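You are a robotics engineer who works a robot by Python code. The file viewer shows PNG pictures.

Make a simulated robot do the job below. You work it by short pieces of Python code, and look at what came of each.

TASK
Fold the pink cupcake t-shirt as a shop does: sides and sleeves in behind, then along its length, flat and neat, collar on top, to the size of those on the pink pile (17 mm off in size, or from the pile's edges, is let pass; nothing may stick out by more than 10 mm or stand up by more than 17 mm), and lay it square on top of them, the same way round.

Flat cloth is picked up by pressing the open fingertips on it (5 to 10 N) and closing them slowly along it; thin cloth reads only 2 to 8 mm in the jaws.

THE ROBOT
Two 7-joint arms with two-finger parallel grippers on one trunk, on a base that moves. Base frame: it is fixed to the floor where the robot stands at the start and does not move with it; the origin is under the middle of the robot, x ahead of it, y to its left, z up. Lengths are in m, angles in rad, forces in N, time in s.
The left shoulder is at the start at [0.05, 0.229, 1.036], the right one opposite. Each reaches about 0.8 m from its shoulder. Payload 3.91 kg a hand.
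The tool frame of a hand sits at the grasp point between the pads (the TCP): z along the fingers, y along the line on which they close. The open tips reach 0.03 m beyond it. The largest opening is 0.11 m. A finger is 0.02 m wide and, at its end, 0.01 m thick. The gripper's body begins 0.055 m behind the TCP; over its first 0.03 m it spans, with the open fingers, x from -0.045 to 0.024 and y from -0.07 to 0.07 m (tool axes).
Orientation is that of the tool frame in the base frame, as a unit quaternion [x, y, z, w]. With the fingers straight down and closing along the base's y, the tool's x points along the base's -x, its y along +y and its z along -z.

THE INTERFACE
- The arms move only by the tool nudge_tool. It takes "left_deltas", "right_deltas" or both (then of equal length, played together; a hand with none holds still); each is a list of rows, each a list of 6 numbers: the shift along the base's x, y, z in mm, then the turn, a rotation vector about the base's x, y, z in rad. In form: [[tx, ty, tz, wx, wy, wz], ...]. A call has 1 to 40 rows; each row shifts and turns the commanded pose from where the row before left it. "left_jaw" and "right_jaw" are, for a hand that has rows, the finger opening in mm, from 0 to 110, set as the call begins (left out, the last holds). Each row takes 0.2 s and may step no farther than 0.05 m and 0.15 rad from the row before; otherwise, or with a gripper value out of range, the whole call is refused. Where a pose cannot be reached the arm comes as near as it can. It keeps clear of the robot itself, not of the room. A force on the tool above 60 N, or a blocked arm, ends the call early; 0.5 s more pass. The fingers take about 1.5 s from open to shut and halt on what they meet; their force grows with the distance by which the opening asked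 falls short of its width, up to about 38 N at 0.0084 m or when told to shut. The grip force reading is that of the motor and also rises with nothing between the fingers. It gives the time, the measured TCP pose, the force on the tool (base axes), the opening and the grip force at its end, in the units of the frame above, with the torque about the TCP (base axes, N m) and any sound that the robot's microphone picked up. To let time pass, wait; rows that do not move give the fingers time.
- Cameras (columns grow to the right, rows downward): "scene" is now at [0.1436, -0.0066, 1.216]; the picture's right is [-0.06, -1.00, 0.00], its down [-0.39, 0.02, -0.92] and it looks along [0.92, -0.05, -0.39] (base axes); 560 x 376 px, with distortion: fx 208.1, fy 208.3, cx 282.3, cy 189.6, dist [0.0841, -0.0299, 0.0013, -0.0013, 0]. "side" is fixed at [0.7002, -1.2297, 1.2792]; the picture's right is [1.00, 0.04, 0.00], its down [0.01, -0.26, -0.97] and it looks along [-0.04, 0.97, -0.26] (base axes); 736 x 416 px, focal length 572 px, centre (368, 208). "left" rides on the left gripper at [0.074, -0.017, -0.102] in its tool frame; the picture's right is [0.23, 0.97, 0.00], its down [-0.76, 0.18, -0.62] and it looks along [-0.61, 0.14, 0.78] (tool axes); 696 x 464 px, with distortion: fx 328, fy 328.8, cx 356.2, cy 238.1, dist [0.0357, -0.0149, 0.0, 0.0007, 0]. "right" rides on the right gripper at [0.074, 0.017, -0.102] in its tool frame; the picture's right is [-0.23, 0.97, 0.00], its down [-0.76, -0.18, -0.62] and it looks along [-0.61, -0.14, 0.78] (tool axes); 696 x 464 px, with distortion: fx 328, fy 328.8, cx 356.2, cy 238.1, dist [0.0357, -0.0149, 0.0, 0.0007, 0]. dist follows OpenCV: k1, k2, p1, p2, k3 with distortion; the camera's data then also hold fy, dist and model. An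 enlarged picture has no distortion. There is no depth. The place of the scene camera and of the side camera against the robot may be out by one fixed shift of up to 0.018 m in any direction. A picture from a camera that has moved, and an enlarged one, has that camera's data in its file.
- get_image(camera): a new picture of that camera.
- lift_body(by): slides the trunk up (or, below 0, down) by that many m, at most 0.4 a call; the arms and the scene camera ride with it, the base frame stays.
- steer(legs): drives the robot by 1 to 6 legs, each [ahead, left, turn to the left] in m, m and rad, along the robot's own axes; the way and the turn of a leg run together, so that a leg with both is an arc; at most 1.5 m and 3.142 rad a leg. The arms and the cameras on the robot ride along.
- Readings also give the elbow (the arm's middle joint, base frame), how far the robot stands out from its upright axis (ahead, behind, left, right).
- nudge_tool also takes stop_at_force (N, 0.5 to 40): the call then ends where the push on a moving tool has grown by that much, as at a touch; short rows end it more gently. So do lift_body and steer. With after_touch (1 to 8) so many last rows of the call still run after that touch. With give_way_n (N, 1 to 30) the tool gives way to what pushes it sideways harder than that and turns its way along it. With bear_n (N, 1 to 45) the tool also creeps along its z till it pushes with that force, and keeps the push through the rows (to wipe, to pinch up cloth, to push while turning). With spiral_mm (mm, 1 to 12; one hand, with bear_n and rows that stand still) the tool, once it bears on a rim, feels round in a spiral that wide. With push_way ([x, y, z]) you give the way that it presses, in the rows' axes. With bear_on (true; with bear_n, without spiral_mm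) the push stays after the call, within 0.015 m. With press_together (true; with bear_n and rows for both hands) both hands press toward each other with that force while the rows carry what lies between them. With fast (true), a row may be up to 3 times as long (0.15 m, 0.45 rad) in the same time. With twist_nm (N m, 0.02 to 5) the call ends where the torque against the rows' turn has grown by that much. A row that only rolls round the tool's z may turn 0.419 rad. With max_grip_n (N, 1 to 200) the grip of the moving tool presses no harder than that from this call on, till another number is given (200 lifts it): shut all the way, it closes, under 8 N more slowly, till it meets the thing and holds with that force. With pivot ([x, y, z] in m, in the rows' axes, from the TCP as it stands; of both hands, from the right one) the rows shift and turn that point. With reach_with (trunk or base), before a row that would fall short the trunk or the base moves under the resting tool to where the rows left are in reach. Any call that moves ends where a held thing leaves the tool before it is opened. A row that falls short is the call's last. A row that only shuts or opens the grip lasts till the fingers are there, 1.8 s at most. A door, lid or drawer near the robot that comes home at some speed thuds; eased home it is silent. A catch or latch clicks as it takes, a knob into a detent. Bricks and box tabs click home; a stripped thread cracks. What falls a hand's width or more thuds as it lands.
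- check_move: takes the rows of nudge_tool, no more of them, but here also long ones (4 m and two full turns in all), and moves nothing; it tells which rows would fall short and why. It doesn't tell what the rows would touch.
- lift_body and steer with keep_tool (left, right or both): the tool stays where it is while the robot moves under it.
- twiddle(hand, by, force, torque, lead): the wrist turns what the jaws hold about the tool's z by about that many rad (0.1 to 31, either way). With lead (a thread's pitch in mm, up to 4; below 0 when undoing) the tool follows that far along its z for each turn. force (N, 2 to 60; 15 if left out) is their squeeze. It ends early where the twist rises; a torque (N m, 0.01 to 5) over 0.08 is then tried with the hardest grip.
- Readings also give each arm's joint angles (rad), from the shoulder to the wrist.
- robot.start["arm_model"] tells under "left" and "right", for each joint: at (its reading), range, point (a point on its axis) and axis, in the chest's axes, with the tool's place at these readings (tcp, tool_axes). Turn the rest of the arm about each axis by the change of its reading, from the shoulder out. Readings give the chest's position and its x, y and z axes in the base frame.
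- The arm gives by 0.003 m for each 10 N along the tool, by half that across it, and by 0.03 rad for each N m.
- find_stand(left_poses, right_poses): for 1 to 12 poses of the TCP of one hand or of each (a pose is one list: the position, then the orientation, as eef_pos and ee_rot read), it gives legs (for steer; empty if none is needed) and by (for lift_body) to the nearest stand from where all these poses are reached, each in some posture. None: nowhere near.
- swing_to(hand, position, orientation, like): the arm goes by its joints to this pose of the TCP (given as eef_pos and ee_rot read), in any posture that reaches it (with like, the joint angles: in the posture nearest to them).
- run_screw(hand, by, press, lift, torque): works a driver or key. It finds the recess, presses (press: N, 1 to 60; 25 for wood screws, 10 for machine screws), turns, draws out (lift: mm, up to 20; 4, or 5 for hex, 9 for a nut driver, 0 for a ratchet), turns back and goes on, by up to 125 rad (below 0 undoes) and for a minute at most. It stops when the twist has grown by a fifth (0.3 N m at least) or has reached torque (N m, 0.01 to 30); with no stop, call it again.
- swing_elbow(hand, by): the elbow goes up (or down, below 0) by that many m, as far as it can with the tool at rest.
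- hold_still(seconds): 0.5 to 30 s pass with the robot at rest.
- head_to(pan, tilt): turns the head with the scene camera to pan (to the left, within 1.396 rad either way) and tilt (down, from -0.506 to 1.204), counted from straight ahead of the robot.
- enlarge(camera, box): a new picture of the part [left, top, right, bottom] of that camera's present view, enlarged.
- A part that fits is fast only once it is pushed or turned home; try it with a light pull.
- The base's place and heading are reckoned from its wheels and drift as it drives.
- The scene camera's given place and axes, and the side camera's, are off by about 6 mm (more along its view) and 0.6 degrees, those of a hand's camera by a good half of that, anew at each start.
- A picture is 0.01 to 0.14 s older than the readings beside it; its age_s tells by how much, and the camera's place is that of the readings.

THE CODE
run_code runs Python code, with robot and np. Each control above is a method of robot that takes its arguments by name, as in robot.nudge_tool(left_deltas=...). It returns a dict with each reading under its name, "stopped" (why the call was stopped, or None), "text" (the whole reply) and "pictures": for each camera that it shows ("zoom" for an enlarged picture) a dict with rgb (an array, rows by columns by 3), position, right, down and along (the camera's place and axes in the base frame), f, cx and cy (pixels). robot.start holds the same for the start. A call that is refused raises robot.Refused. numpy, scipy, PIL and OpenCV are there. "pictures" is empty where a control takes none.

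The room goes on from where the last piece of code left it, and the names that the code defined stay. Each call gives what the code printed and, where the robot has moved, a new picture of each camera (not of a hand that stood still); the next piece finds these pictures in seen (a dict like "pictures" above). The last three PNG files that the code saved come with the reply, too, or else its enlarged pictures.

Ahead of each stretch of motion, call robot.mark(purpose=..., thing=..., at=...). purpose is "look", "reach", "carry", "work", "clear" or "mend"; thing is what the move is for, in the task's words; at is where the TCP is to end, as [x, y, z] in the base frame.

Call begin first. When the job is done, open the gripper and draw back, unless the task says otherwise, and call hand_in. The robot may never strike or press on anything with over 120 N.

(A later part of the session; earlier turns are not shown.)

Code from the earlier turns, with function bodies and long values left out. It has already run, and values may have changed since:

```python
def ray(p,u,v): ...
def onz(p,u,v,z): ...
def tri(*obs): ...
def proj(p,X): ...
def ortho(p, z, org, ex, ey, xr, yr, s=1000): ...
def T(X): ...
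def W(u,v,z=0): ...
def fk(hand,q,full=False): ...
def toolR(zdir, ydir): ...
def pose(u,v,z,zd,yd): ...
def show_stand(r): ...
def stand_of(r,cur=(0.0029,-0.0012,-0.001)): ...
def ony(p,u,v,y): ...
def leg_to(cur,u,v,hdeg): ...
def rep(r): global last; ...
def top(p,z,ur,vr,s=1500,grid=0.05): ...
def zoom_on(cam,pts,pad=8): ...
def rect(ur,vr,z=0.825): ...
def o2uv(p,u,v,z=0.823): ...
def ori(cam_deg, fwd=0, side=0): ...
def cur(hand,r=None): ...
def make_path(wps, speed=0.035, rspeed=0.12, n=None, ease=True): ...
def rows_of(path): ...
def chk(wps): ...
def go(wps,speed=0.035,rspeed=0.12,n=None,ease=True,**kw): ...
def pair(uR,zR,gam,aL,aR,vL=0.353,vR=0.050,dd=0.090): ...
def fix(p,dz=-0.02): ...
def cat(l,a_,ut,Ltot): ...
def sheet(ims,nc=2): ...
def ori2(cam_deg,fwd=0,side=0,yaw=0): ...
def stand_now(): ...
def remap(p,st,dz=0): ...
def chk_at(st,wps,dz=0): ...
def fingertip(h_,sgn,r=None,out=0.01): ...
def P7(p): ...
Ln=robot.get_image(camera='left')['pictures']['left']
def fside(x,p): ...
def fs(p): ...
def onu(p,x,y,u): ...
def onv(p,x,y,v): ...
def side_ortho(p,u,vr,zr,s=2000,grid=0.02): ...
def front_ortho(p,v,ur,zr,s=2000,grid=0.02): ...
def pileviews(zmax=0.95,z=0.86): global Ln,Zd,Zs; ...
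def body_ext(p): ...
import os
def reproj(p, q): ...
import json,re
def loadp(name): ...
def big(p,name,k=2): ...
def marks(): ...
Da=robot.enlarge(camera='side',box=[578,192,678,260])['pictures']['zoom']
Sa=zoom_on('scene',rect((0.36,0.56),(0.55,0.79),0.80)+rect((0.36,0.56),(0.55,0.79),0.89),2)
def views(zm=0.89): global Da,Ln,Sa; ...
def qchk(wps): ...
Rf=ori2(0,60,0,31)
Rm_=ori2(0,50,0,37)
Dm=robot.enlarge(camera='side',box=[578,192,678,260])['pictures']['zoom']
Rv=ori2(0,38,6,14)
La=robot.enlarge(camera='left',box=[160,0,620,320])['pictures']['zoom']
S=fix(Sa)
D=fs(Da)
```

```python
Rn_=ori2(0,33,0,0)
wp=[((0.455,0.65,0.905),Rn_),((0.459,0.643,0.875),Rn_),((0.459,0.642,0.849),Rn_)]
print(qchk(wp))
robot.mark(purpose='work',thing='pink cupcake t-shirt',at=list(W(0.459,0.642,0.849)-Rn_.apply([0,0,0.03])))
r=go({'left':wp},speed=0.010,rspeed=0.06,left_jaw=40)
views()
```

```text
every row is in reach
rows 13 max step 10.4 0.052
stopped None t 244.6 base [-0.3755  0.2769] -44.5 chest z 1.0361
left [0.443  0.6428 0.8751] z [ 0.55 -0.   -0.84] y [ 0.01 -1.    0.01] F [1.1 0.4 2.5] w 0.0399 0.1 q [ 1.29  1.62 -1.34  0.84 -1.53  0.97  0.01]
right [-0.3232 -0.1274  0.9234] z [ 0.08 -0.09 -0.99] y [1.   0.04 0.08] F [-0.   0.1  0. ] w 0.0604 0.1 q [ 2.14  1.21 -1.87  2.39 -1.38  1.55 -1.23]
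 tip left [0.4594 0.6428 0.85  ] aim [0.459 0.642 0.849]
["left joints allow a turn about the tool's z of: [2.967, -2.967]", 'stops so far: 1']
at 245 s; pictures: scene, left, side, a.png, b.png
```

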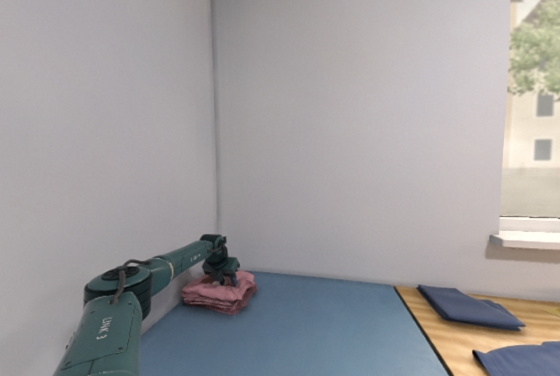

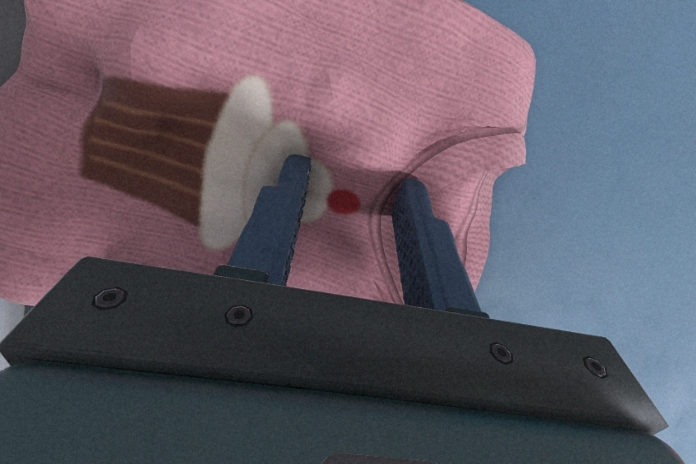

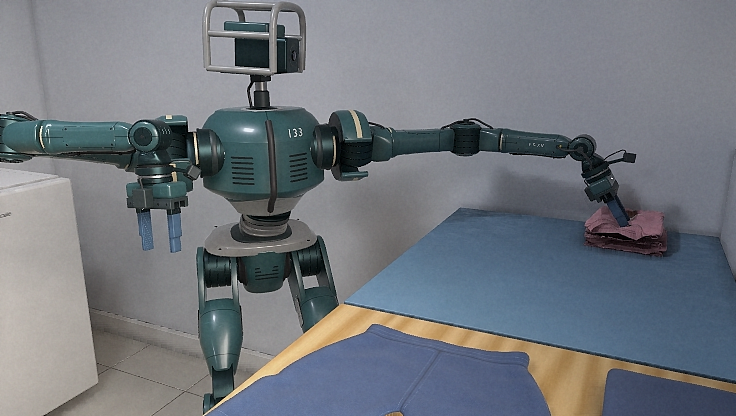

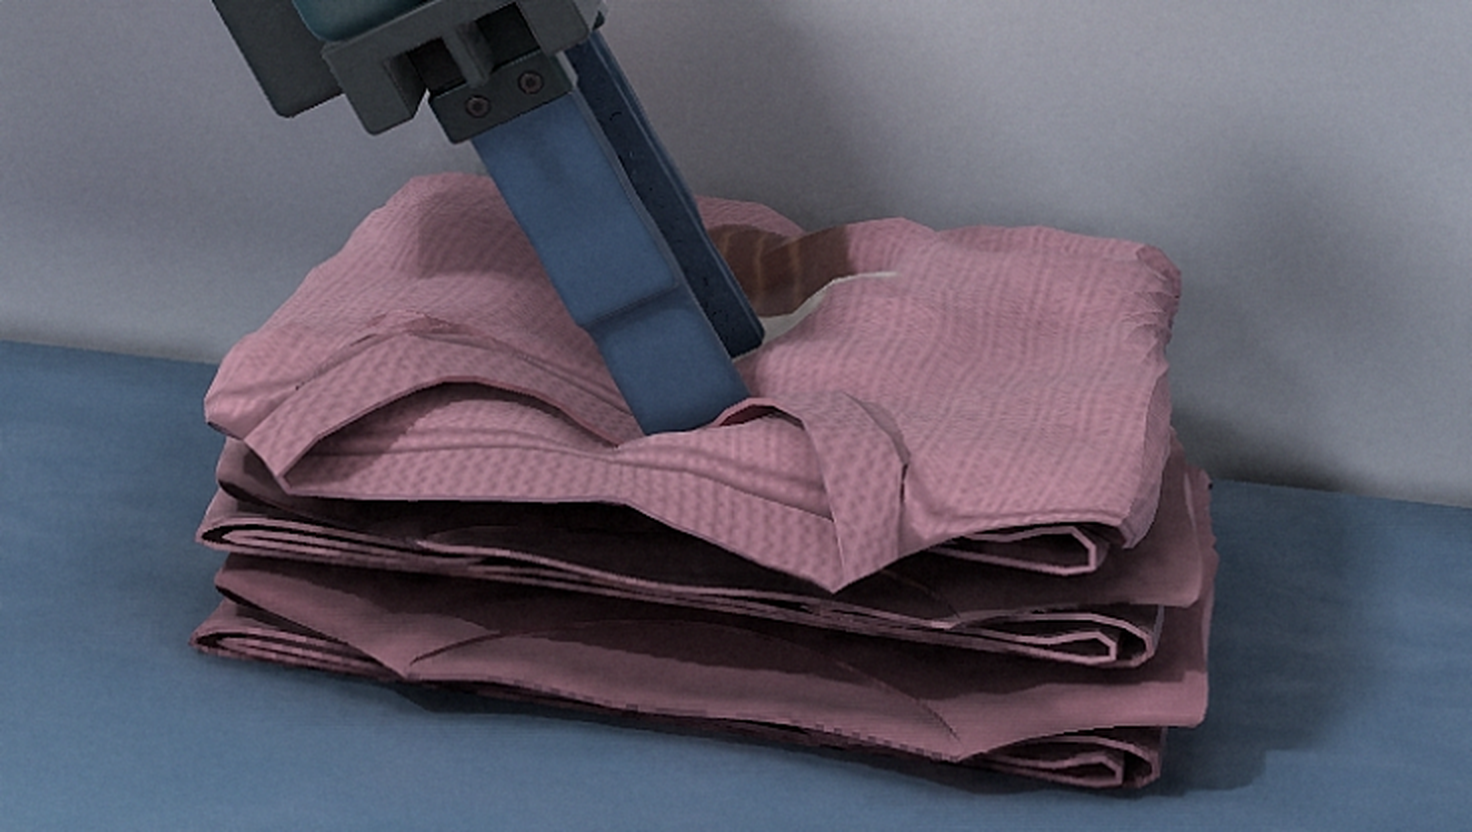

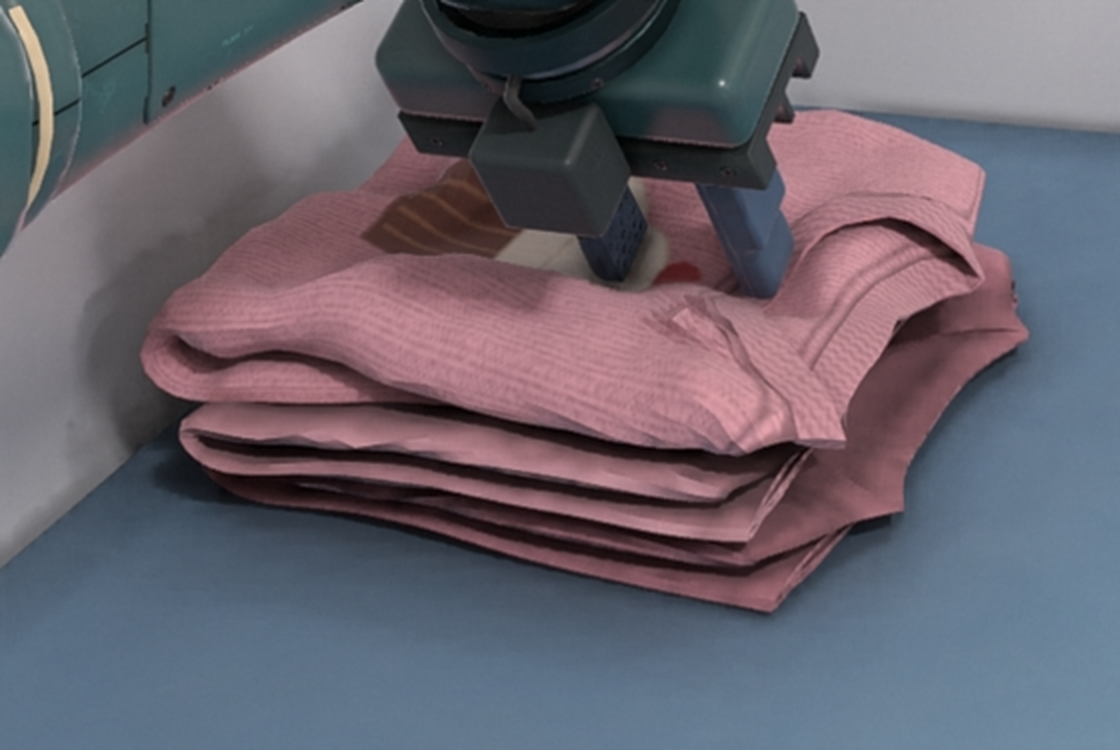

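```python
Rv=ori2(0,38,8,4)
robot.mark(purpose='clear',thing='pink cupcake t-shirt',at=list(W(0.42,0.62,0.965)-Rv.apply([0,0,0.03])))
r=go({'left':[((0.460,0.643,0.87),Rn_),((0.458,0.642,0.895),Rn_),((0.42,0.62,0.965),Rv)]},speed=0.012,rspeed=0.06)
views()
La=zoom_on('left',rect((0.35,0.57),(0.54,0.80),0.85),4);print(T(La['position']))
top(La,0.86,(0.33,0.59),(0.52,0.82),s=3500,grid=0.02).save('c.png')
```

```text
rows 13 max step 12.7 0.025
stopped None t 247.7 base [-0.3755  0.2769] -44.5 chest z 1.0357
left [0.4019 0.6153 0.9871] z [ 0.61  0.15 -0.78] y [ 0.06 -0.99 -0.14] F [0.6 0.7 0. ] w 0.04 0.0 q [ 1.43  1.76 -1.14  1.29 -1.97  1.28  0.31]
right [-0.3229 -0.1274  0.9235] z [ 0.08 -0.09 -0.99] y [1.   0.04 0.08] F [-0.   0.1 -0.2] w 0.0604 0.0 q [ 2.14  1.21 -1.87  2.39 -1.38  1.55 -1.23]
 tip left [0.4202 0.6197 0.9637] aim [0.42  0.62  0.965]
["left joints allow a turn about the tool's z of: [3.316, -2.618]", 'stops so far: 1']
[0.3978 0.6149 1.1136]
at 248 s; pictures: scene, left, side, a.png, b.png, c.png
```

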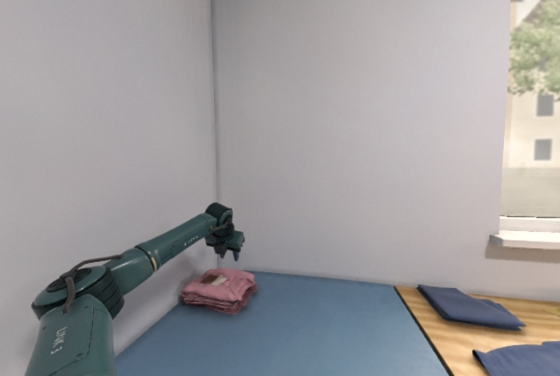

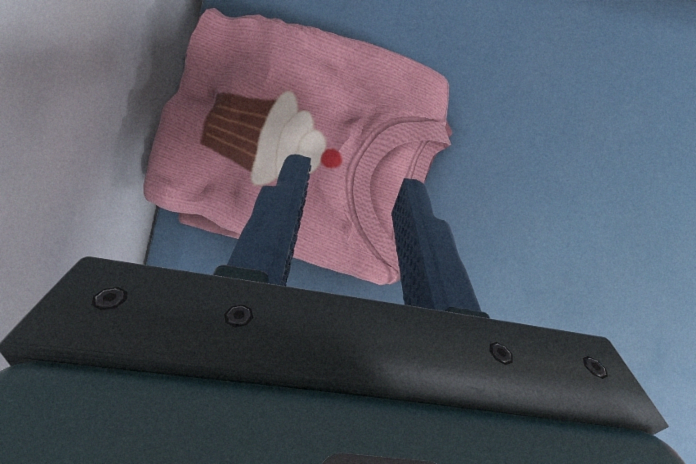

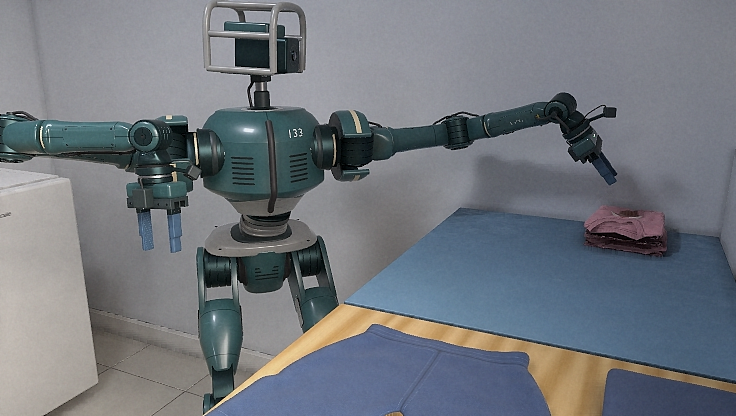

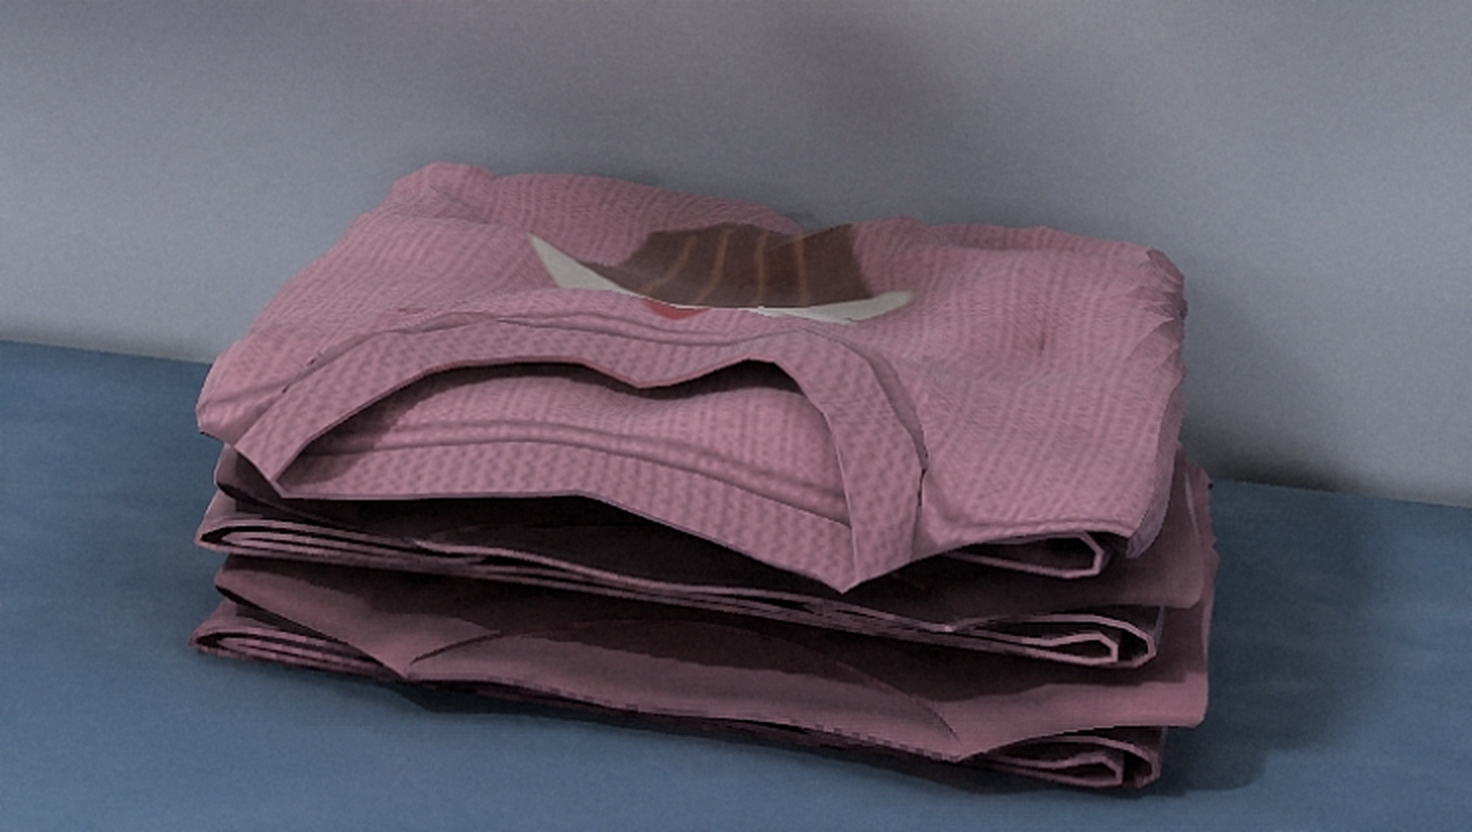

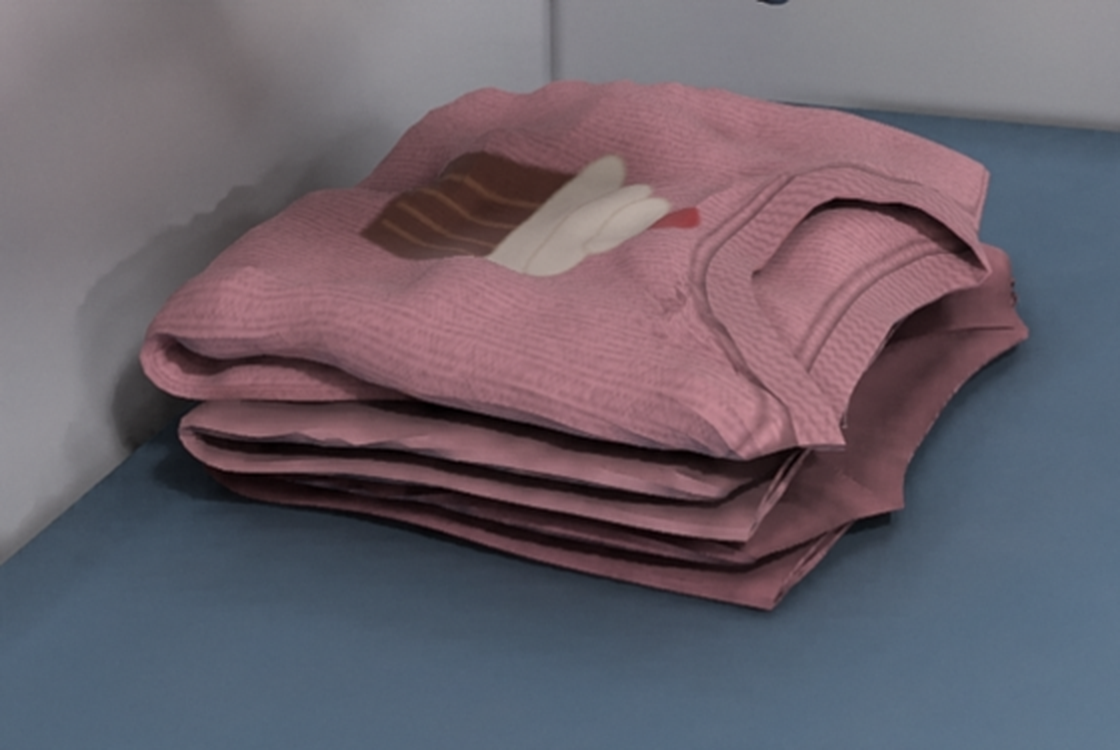

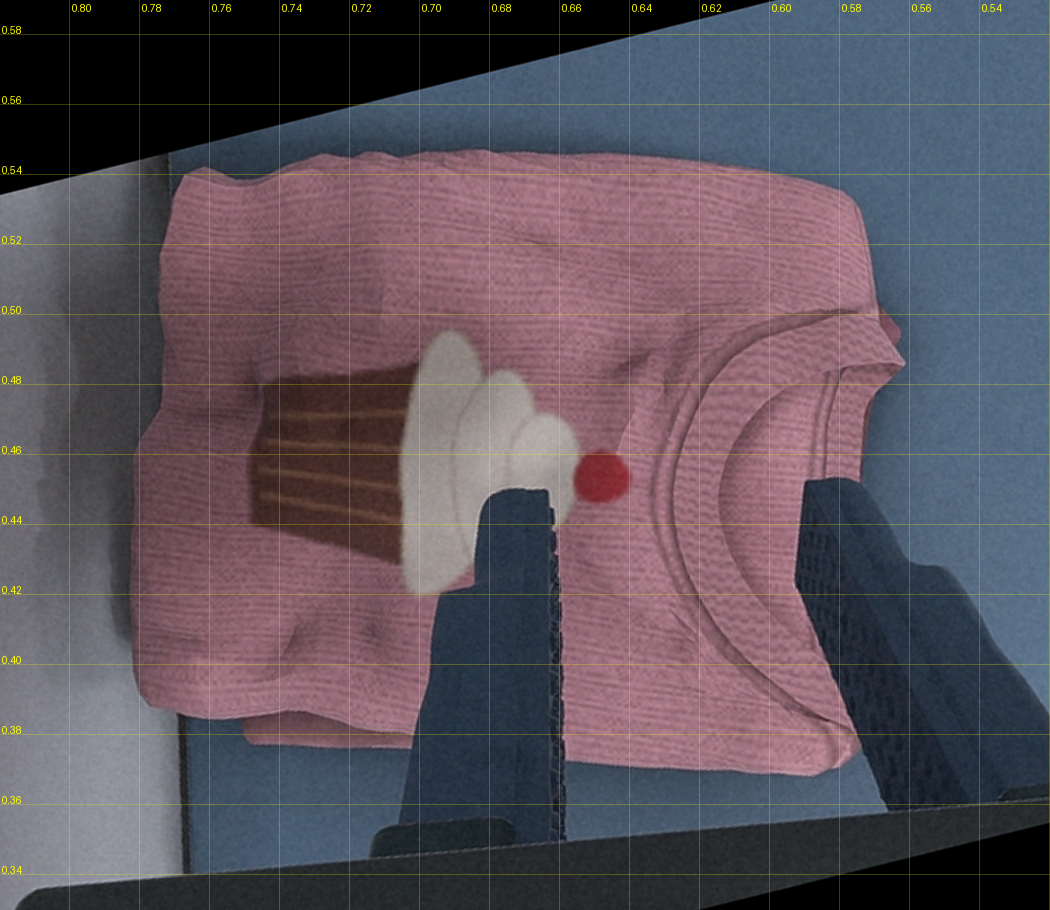

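```python
S=fix(Sa);D=fs(Da)
for nm,a,b in (('near bump',(250,268),(440,163)),('neck far',(825,166),(810,322)),('cherry',(678,219),(675,311)),('far tip',(988,271),(845,592)),('near tip',(843,444),(280,496))):
    x,e=tri((S,a[0]/2,a[1]/2),(D,b[0]/2,b[1]/2));print(nm,np.round(T(x),4),np.round(e,4))
fl=sorted([f[:-4] for f in os.listdir('pics') if f.endswith('_left.png')],key=lambda s:int(s.split('_')[0]))
for f in fl[-45:]:
    j=json.load(open('pics/'+f+'.json'));print(f,np.round(T(j['position']),3),end=' | ')
Zc=zoom_on('left',rect((0.365,0.42),(0.73,0.80),0.84),2);big(Zc,'a.png')
Sb=zoom_on('scene',rect((0.36,0.41),(0.70,0.795),0.81)+rect((0.36,0.41),(0.70,0.795),0.875),1);big(Sb,'b.png')
```

```text
near bump [0.4009 0.7578 0.8667] [0.0027 0.0027]
neck far [0.4801 0.6062 0.8778] [0.0027 0.0027]
cherry [0.4546 0.6445 0.8678] [0.0021 0.0021]
far tip [0.493  0.5559 0.8394] [0.0001 0.0001]
near tip [0.387 0.56  0.843] [0.0009 0.0009]
380_left [0.461 0.707 0.988] | 386_left [0.459 0.708 0.986] | 387_left [0.459 0.708 0.986] | 393_left [0.458 0.708 0.981] | 394_left [0.458 0.708 0.981] | 399_left [0.458 0.706 0.981] | 400_left [0.458 0.706 0.981] | 405_left [0.458 0.701 0.984] | 406_left [0.458 0.701 0.984] | 414_left [0.431 0.716 1.084] | 415_left [0.431 0.716 1.084] | 421_left [0.431 0.716 1.085] | 427_left [0.431 0.716 1.085] | 431_left [0.431 0.716 1.085] | 436_left [0.472 0.645 1.002] | 437_left [0.472 0.645 1.002] | 442_left [0.481 0.641 1.001] | 443_left [0.481 0.641 1.001] | 449_left [0.489 0.639 0.999] | 450_left [0.489 0.639 0.999] | 455_left [0.4   0.695 1.099] | 457_left [0.4   0.695 1.099] | 463_left [0.427 0.654 1.006] | 464_left [0.427 0.654 1.006] | 469_left [0.428 0.641 1.003] | 470_left [0.428 0.641 1.003] | 477_left [0.441 0.715 1.035] | 478_left [0.441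 0.715 1.035] | 483_left [0.427 0.709 0.991] | 484_left [0.427 0.709 0.991] | 492_left [0.41  0.696 1.079] | 493_left [0.41  0.696 1.079] | 500_left [0.41  0.696 1.079] | 509_left [0.41  0.696 1.079] | 519_left [0.41  0.696 1.079] | 524_left [0.41  0.696 1.079] | 530_left [0.45  0.733 0.981] | 531_left [0.45  0.733 0.981] | 539_left [0.417 0.686 1.086] | 540_left [0.417 0.686 1.086] | 547_left [0.449 0.661 1.   ] | 548_left [0.449 0.661 1.   ] | 553_left [0.398 0.615 1.114] | 554_left [0.398 0.615 1.114] | 556_left [0.398 0.615 1.114] |
at 248 s; pictures: a.png, b.png
```

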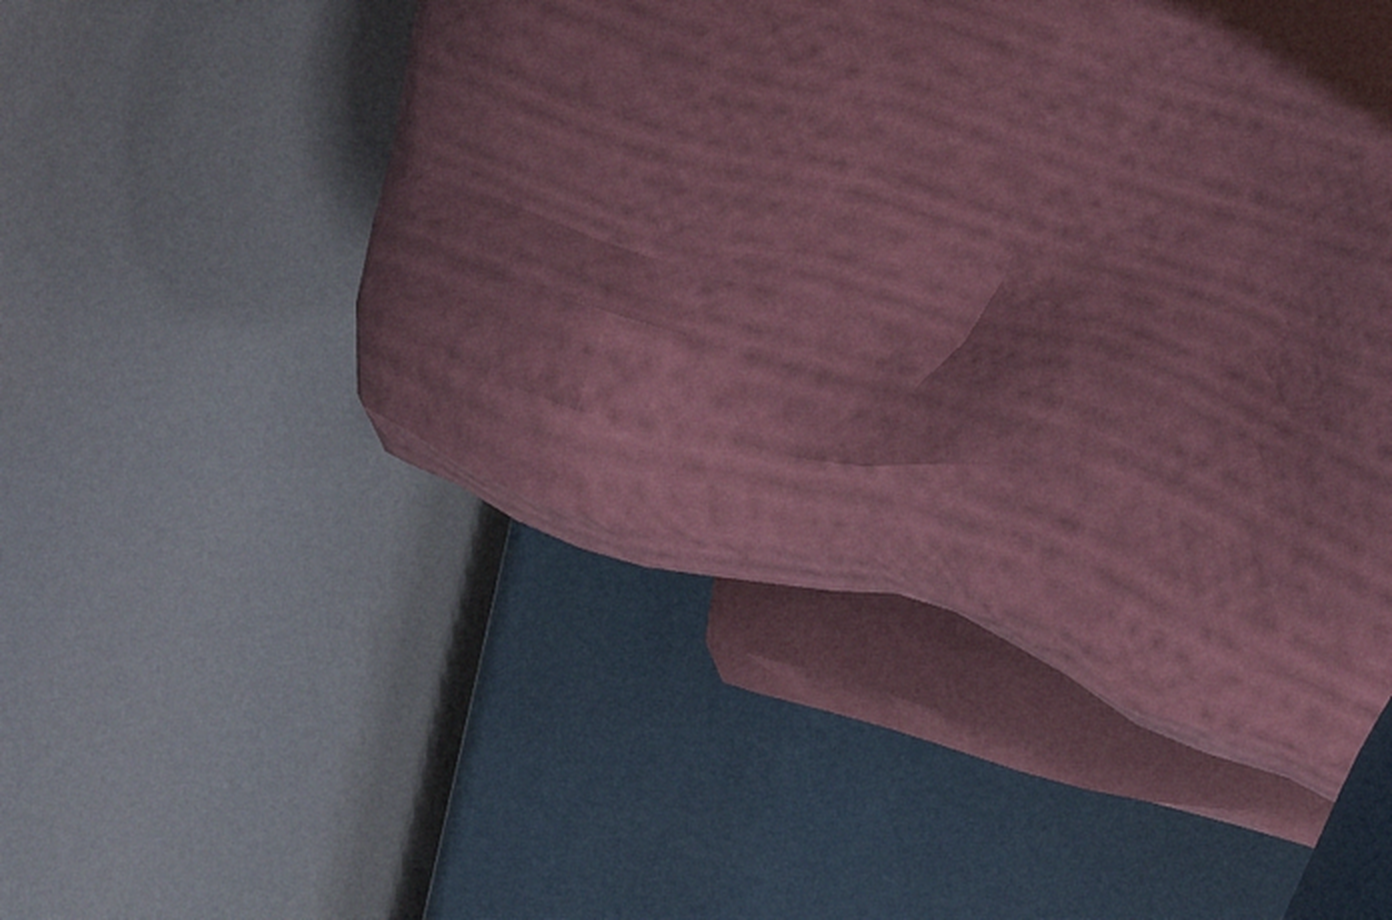

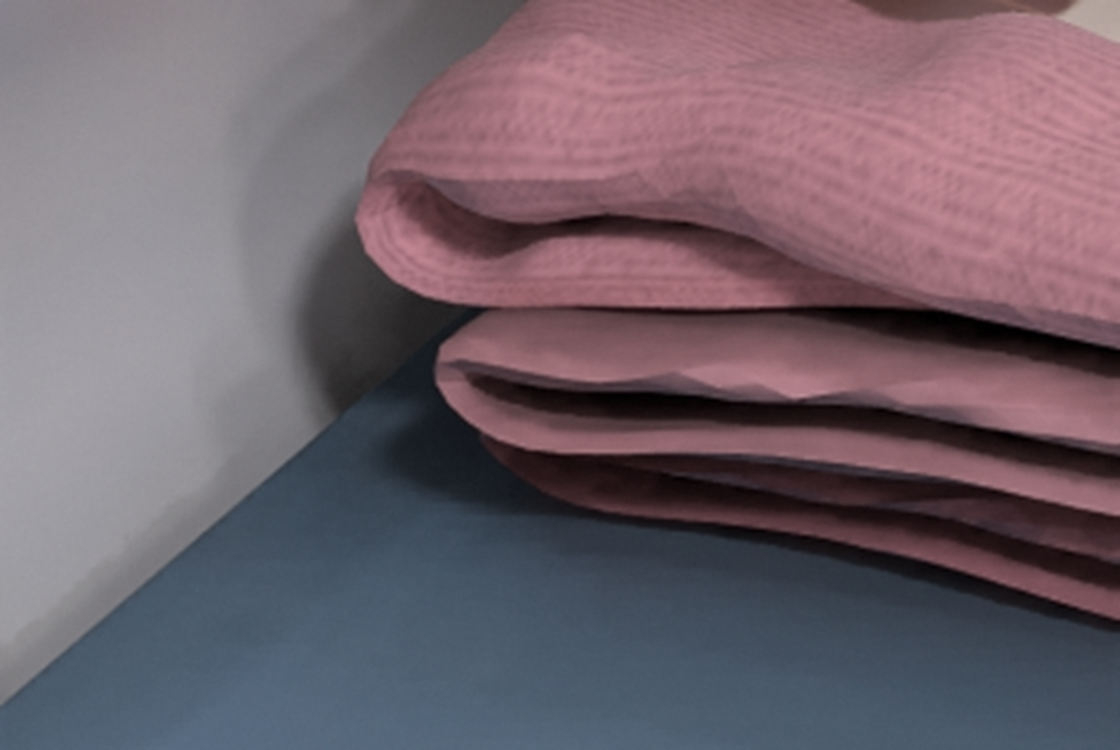

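```python
S=fix(Sb)
for nm,a,b in (('packet corner',(388,450),(362,200)),('pile corner',(722,680),(440,365))):
    x,e=tri((Zc,a[0]/2,a[1]/2),(S,b[0]/2,b[1]/2));print(nm,np.round(T(x),4),np.round(e,4))
ims=[top(loadp(f),0.828,(0.36,0.56),(0.72,0.82),s=4000,grid=0.01) for f in ('348_left','354_left','406_left')]
ims.append(top(loadp('540_left'),0.852,(0.36,0.56),(0.72,0.82),s=4000,grid=0.01))
sheet(ims,4).save('a.png')
```

```text
packet corner [0.388  0.7868 0.8425] [0.0011 0.0011]
pile corner [0.3754 0.7645 0.8273] [0.0011 0.0011]
at 248 s; pictures: a.png
```

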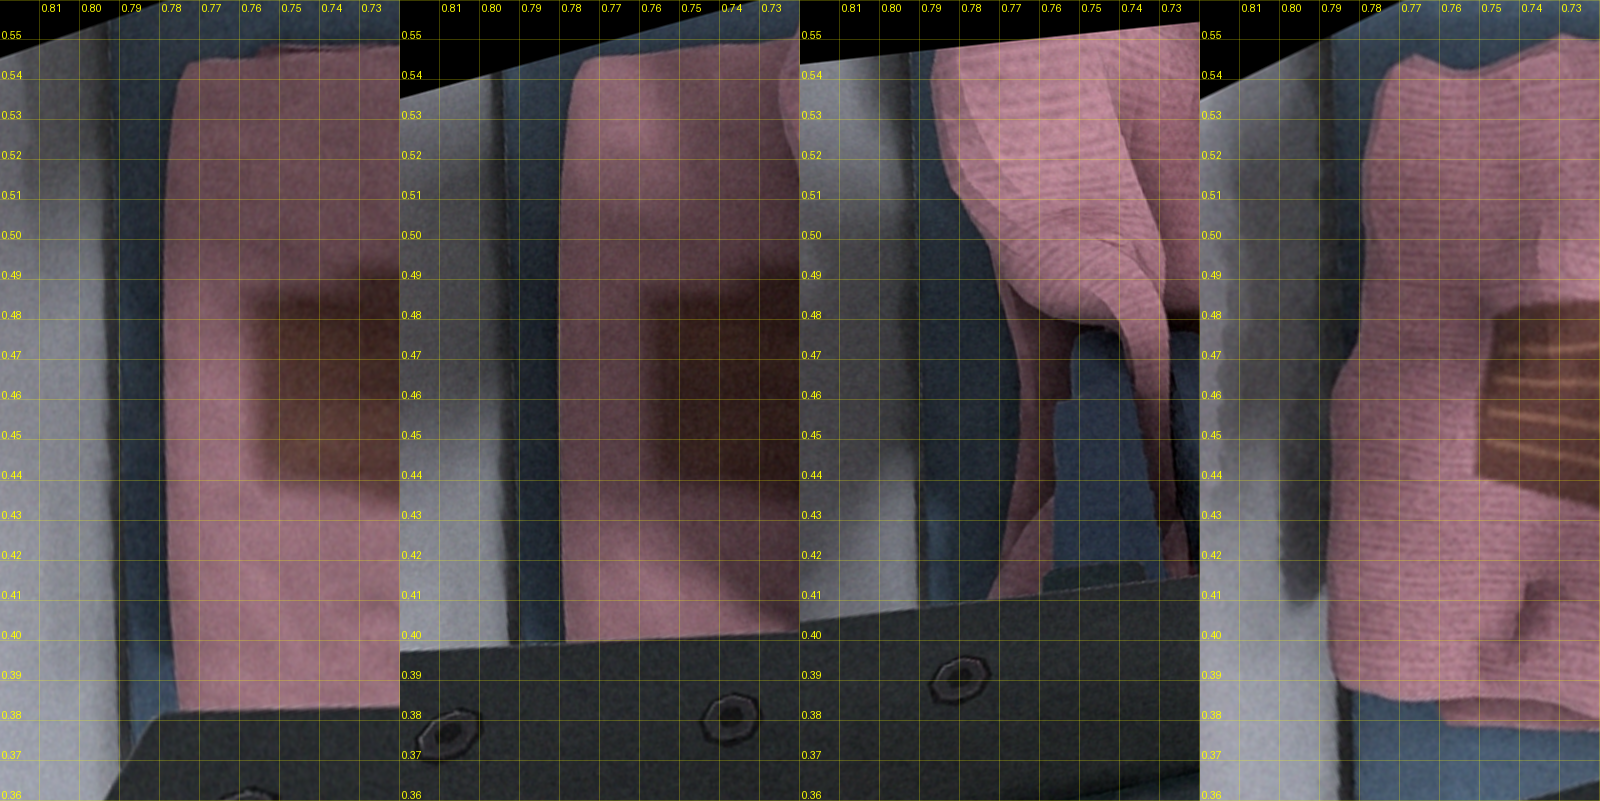

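```python
Rw=ori2(0,24,0,0)
wp=[((0.426,0.69,0.925),ori2(0,28,2,1)),((0.430,0.711,0.892),Rw),((0.430,0.712,0.851),Rw)]
print(qchk(wp+[((0.428,0.695,0.85),Rw)]),body_ext(wp[-1]))
Sa3,Da3=Sa,Da
robot.mark(purpose='reach',thing='pink cupcake t-shirt',at=list(W(0.430,0.712,0.851)-Rw.apply([0,0,0.03])))
r=go({'left':wp},speed=0.014,rspeed=0.06,left_jaw=106)
Sm=zoom_on('scene',rect((0.36,0.56),(0.55,0.79),0.80)+rect((0.36,0.56),(0.55,0.79),0.89),2)
robot.mark(purpose='work',thing='pink cupcake t-shirt',at=list(W(0.428,0.700,0.851)-Rw.apply([0,0,0.03])))
r=go({'left':[((0.428,0.700,0.851),Rw)]},n=7)
views();big(Sm,'c.png')
```

```text
every row is in reach (np.float64(0.786), np.float64(0.9181))
rows 14 max step 14.5 0.034
stopped None t 250.9 base [-0.3755  0.2769] -44.5 chest z 1.0357
left [0.4177 0.7114 0.8791] z [ 0.4   0.   -0.92] y [ 0. -1. -0.] F [0.6 0.1 1. ] w 0.1063 0.4 q [ 1.28  1.5  -1.02  0.4  -1.68  1.26 -0.35]
right [-0.3231 -0.1274  0.9235] z [ 0.08 -0.09 -0.99] y [1.   0.04 0.08] F [0.  0.2 0. ] w 0.0604 0.0 q [ 2.14  1.21 -1.87  2.39 -1.38  1.55 -1.23]
 tip left [0.4298 0.7115 0.8516] aim [0.43  0.712 0.851]
["left joints allow a turn about the tool's z of: [2.618, -3.316]", 'stops so far: 1']
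rows 7 max step 2.3 0.001
stopped None t 252.5 base [-0.3755  0.2769] -44.5 chest z 1.0357
left [0.4166 0.7003 0.8786] z [ 0.4   0.01 -0.92] y [ 0. -1. -0.] F [0.5 1.2 0.5] w 0.1062 0.1 q [ 1.2   1.55 -1.06  0.53 -1.6   1.23 -0.26]
right [-0.323  -0.1275  0.9234] z [ 0.08 -0.09 -0.99] y [1.   0.04 0.08] F [ 0.   0.2 -0.1] w 0.0604 0.1 q [ 2.14  1.21 -1.87  2.39 -1.38  1.55 -1.23]
 tip left [0.4287 0.7004 0.8511] aim [0.428 0.7   0.851]
["left joints allow a turn about the tool's z of: [2.618, -3.142]", 'stops so far: 1']
at 253 s; pictures: scene, left, side, a.png, b.png, c.png
```

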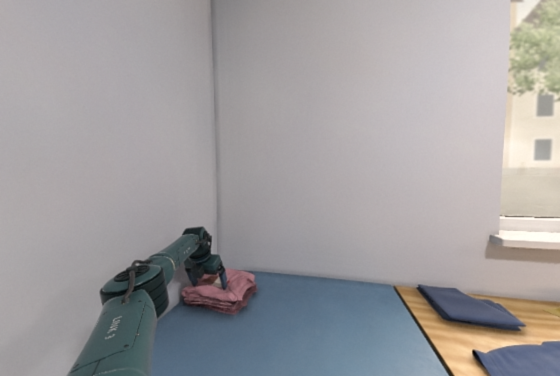

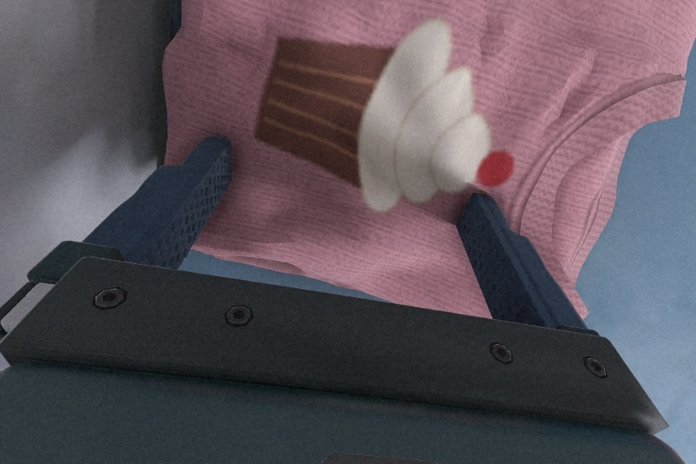

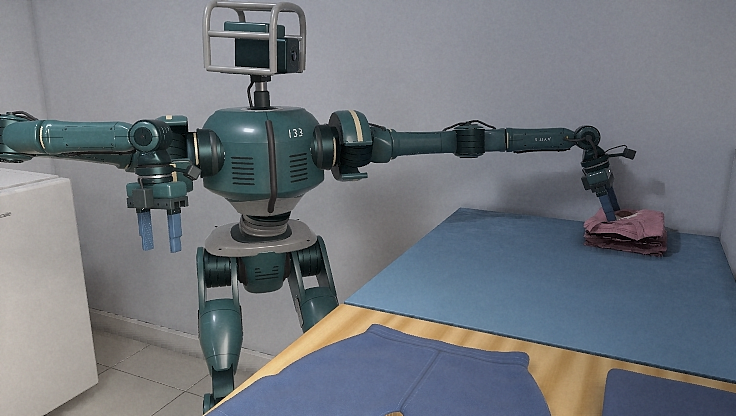

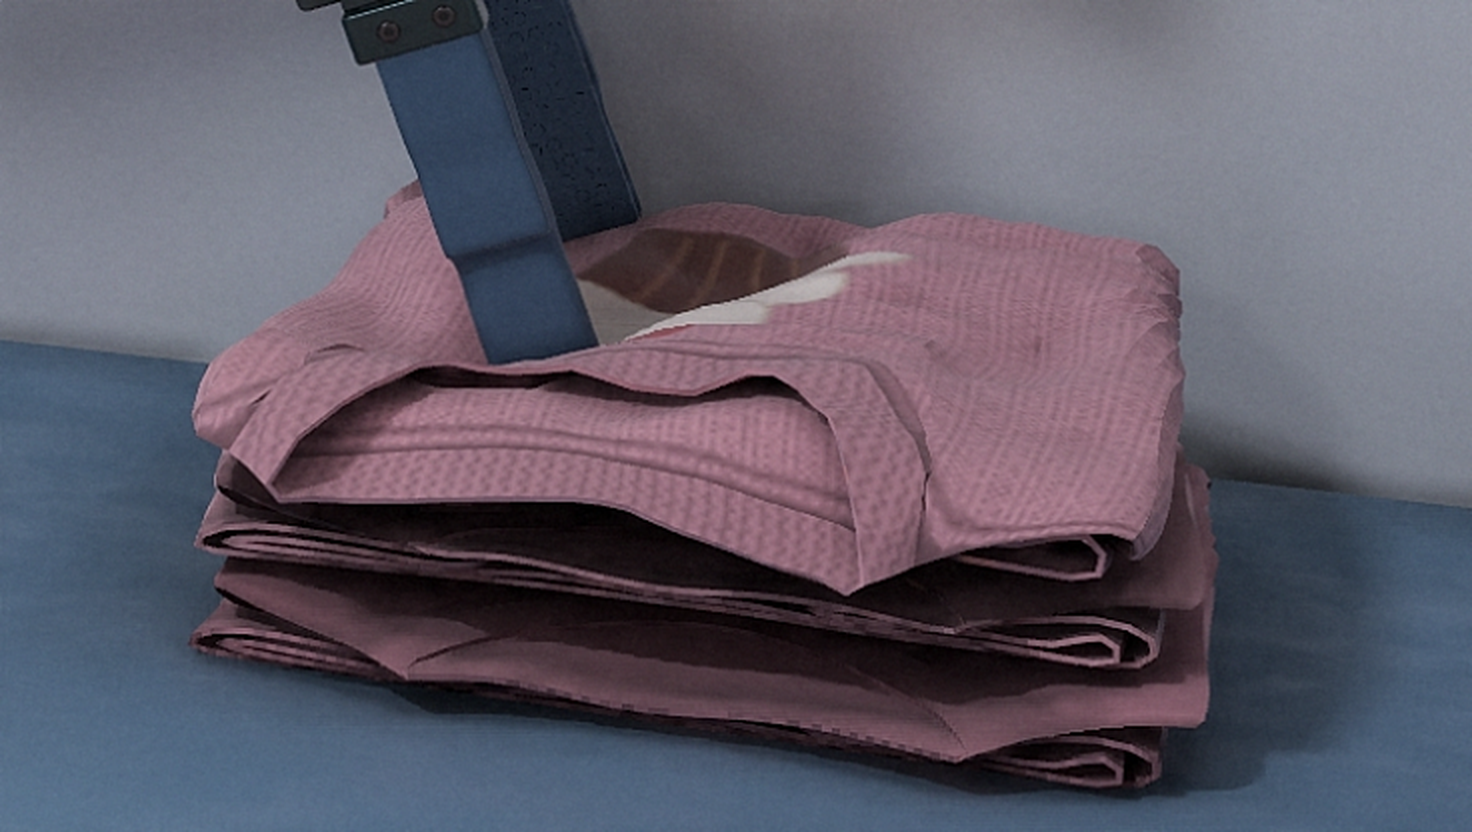

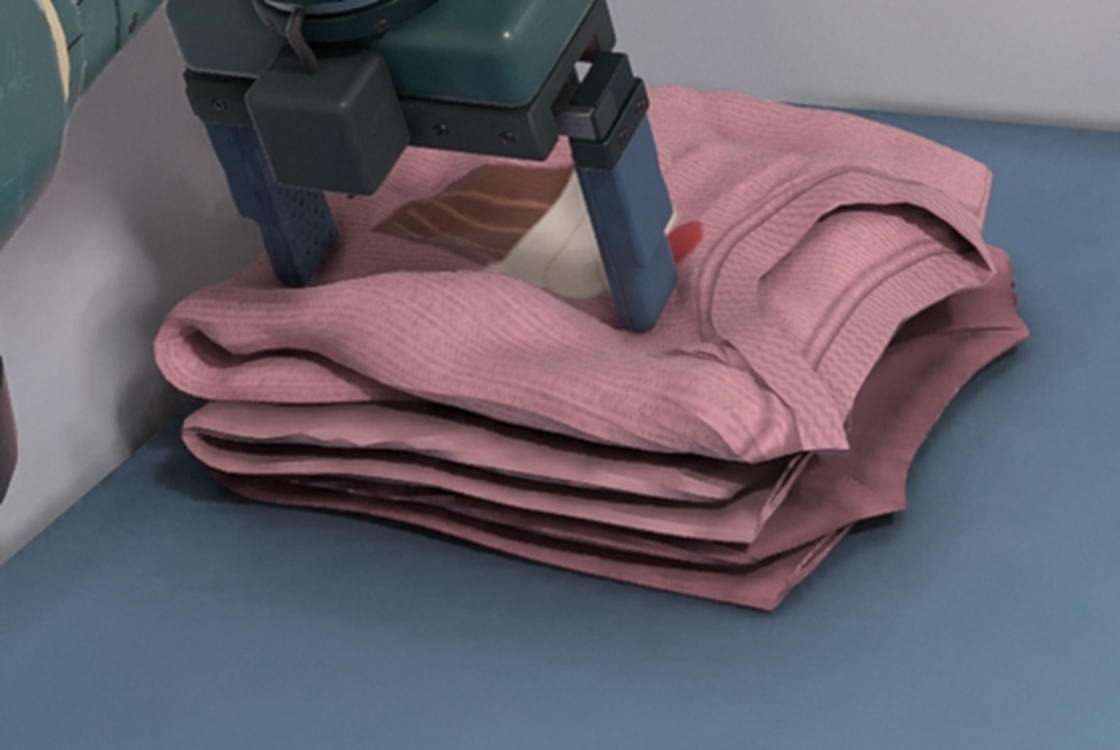

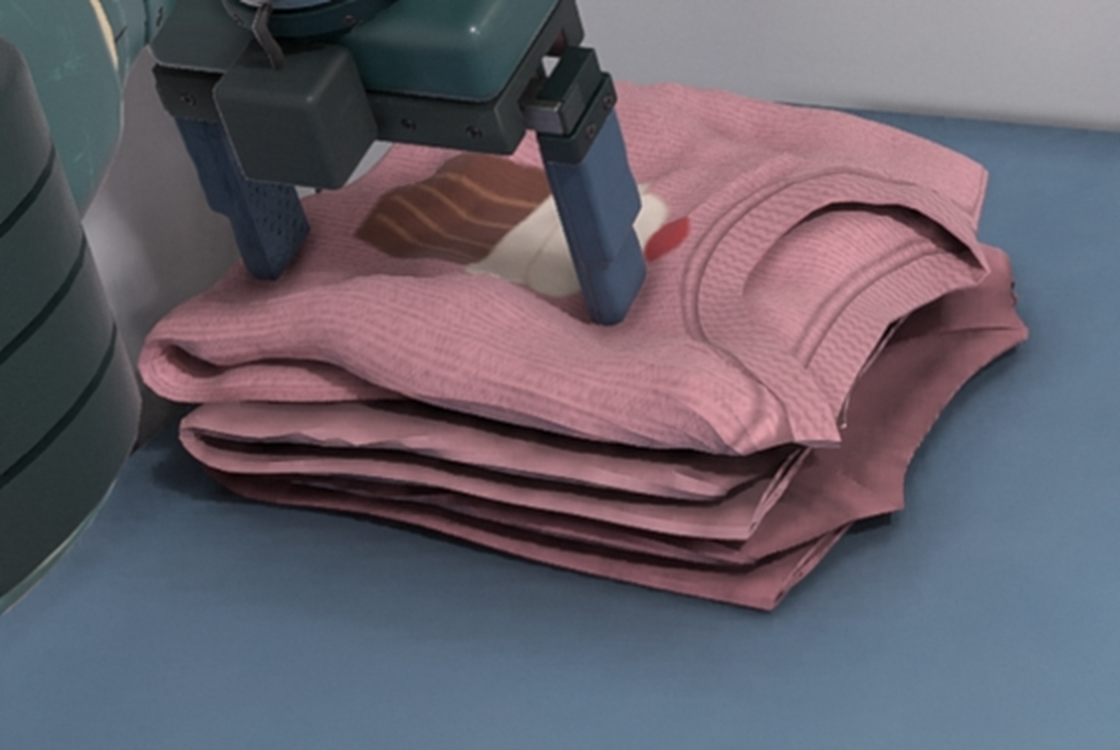

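```python
robot.mark(purpose='work',thing='pink cupcake t-shirt',at=list(W(0.427,0.689,0.850)-Rw.apply([0,0,0.03])))
r=go({'left':[((0.427,0.689,0.850),Rw)]},n=7)
views()
top(Ln,0.852,(0.35,0.52),(0.54,0.82),s=4000,grid=0.01).save('c.png')
```

```text
rows 7 max step 2.2 0.001
stopped None t 254.0 base [-0.3755  0.2769] -44.5 chest z 1.0357
left [0.414  0.6891 0.8771] z [ 0.41 -0.   -0.91] y [ 0. -1.  0.] F [0.8 1.2 0.7] w 0.1062 0.0 q [ 1.14  1.61 -1.11  0.65 -1.51  1.18 -0.18]
right [-0.3231 -0.1274  0.9235] z [ 0.08 -0.09 -0.99] y [1.   0.04 0.08] F [-0.1  0.1 -0.2] w 0.0604 0.0 q [ 2.14  1.21 -1.87  2.39 -1.38  1.55 -1.23]
 tip left [0.4264 0.6891 0.8498] aim [0.427 0.689 0.85 ]
["left joints allow a turn about the tool's z of: [2.793, -3.142]", 'stops so far: 1']
at 254 s; pictures: scene, left, side, a.png, b.png, c.png
```

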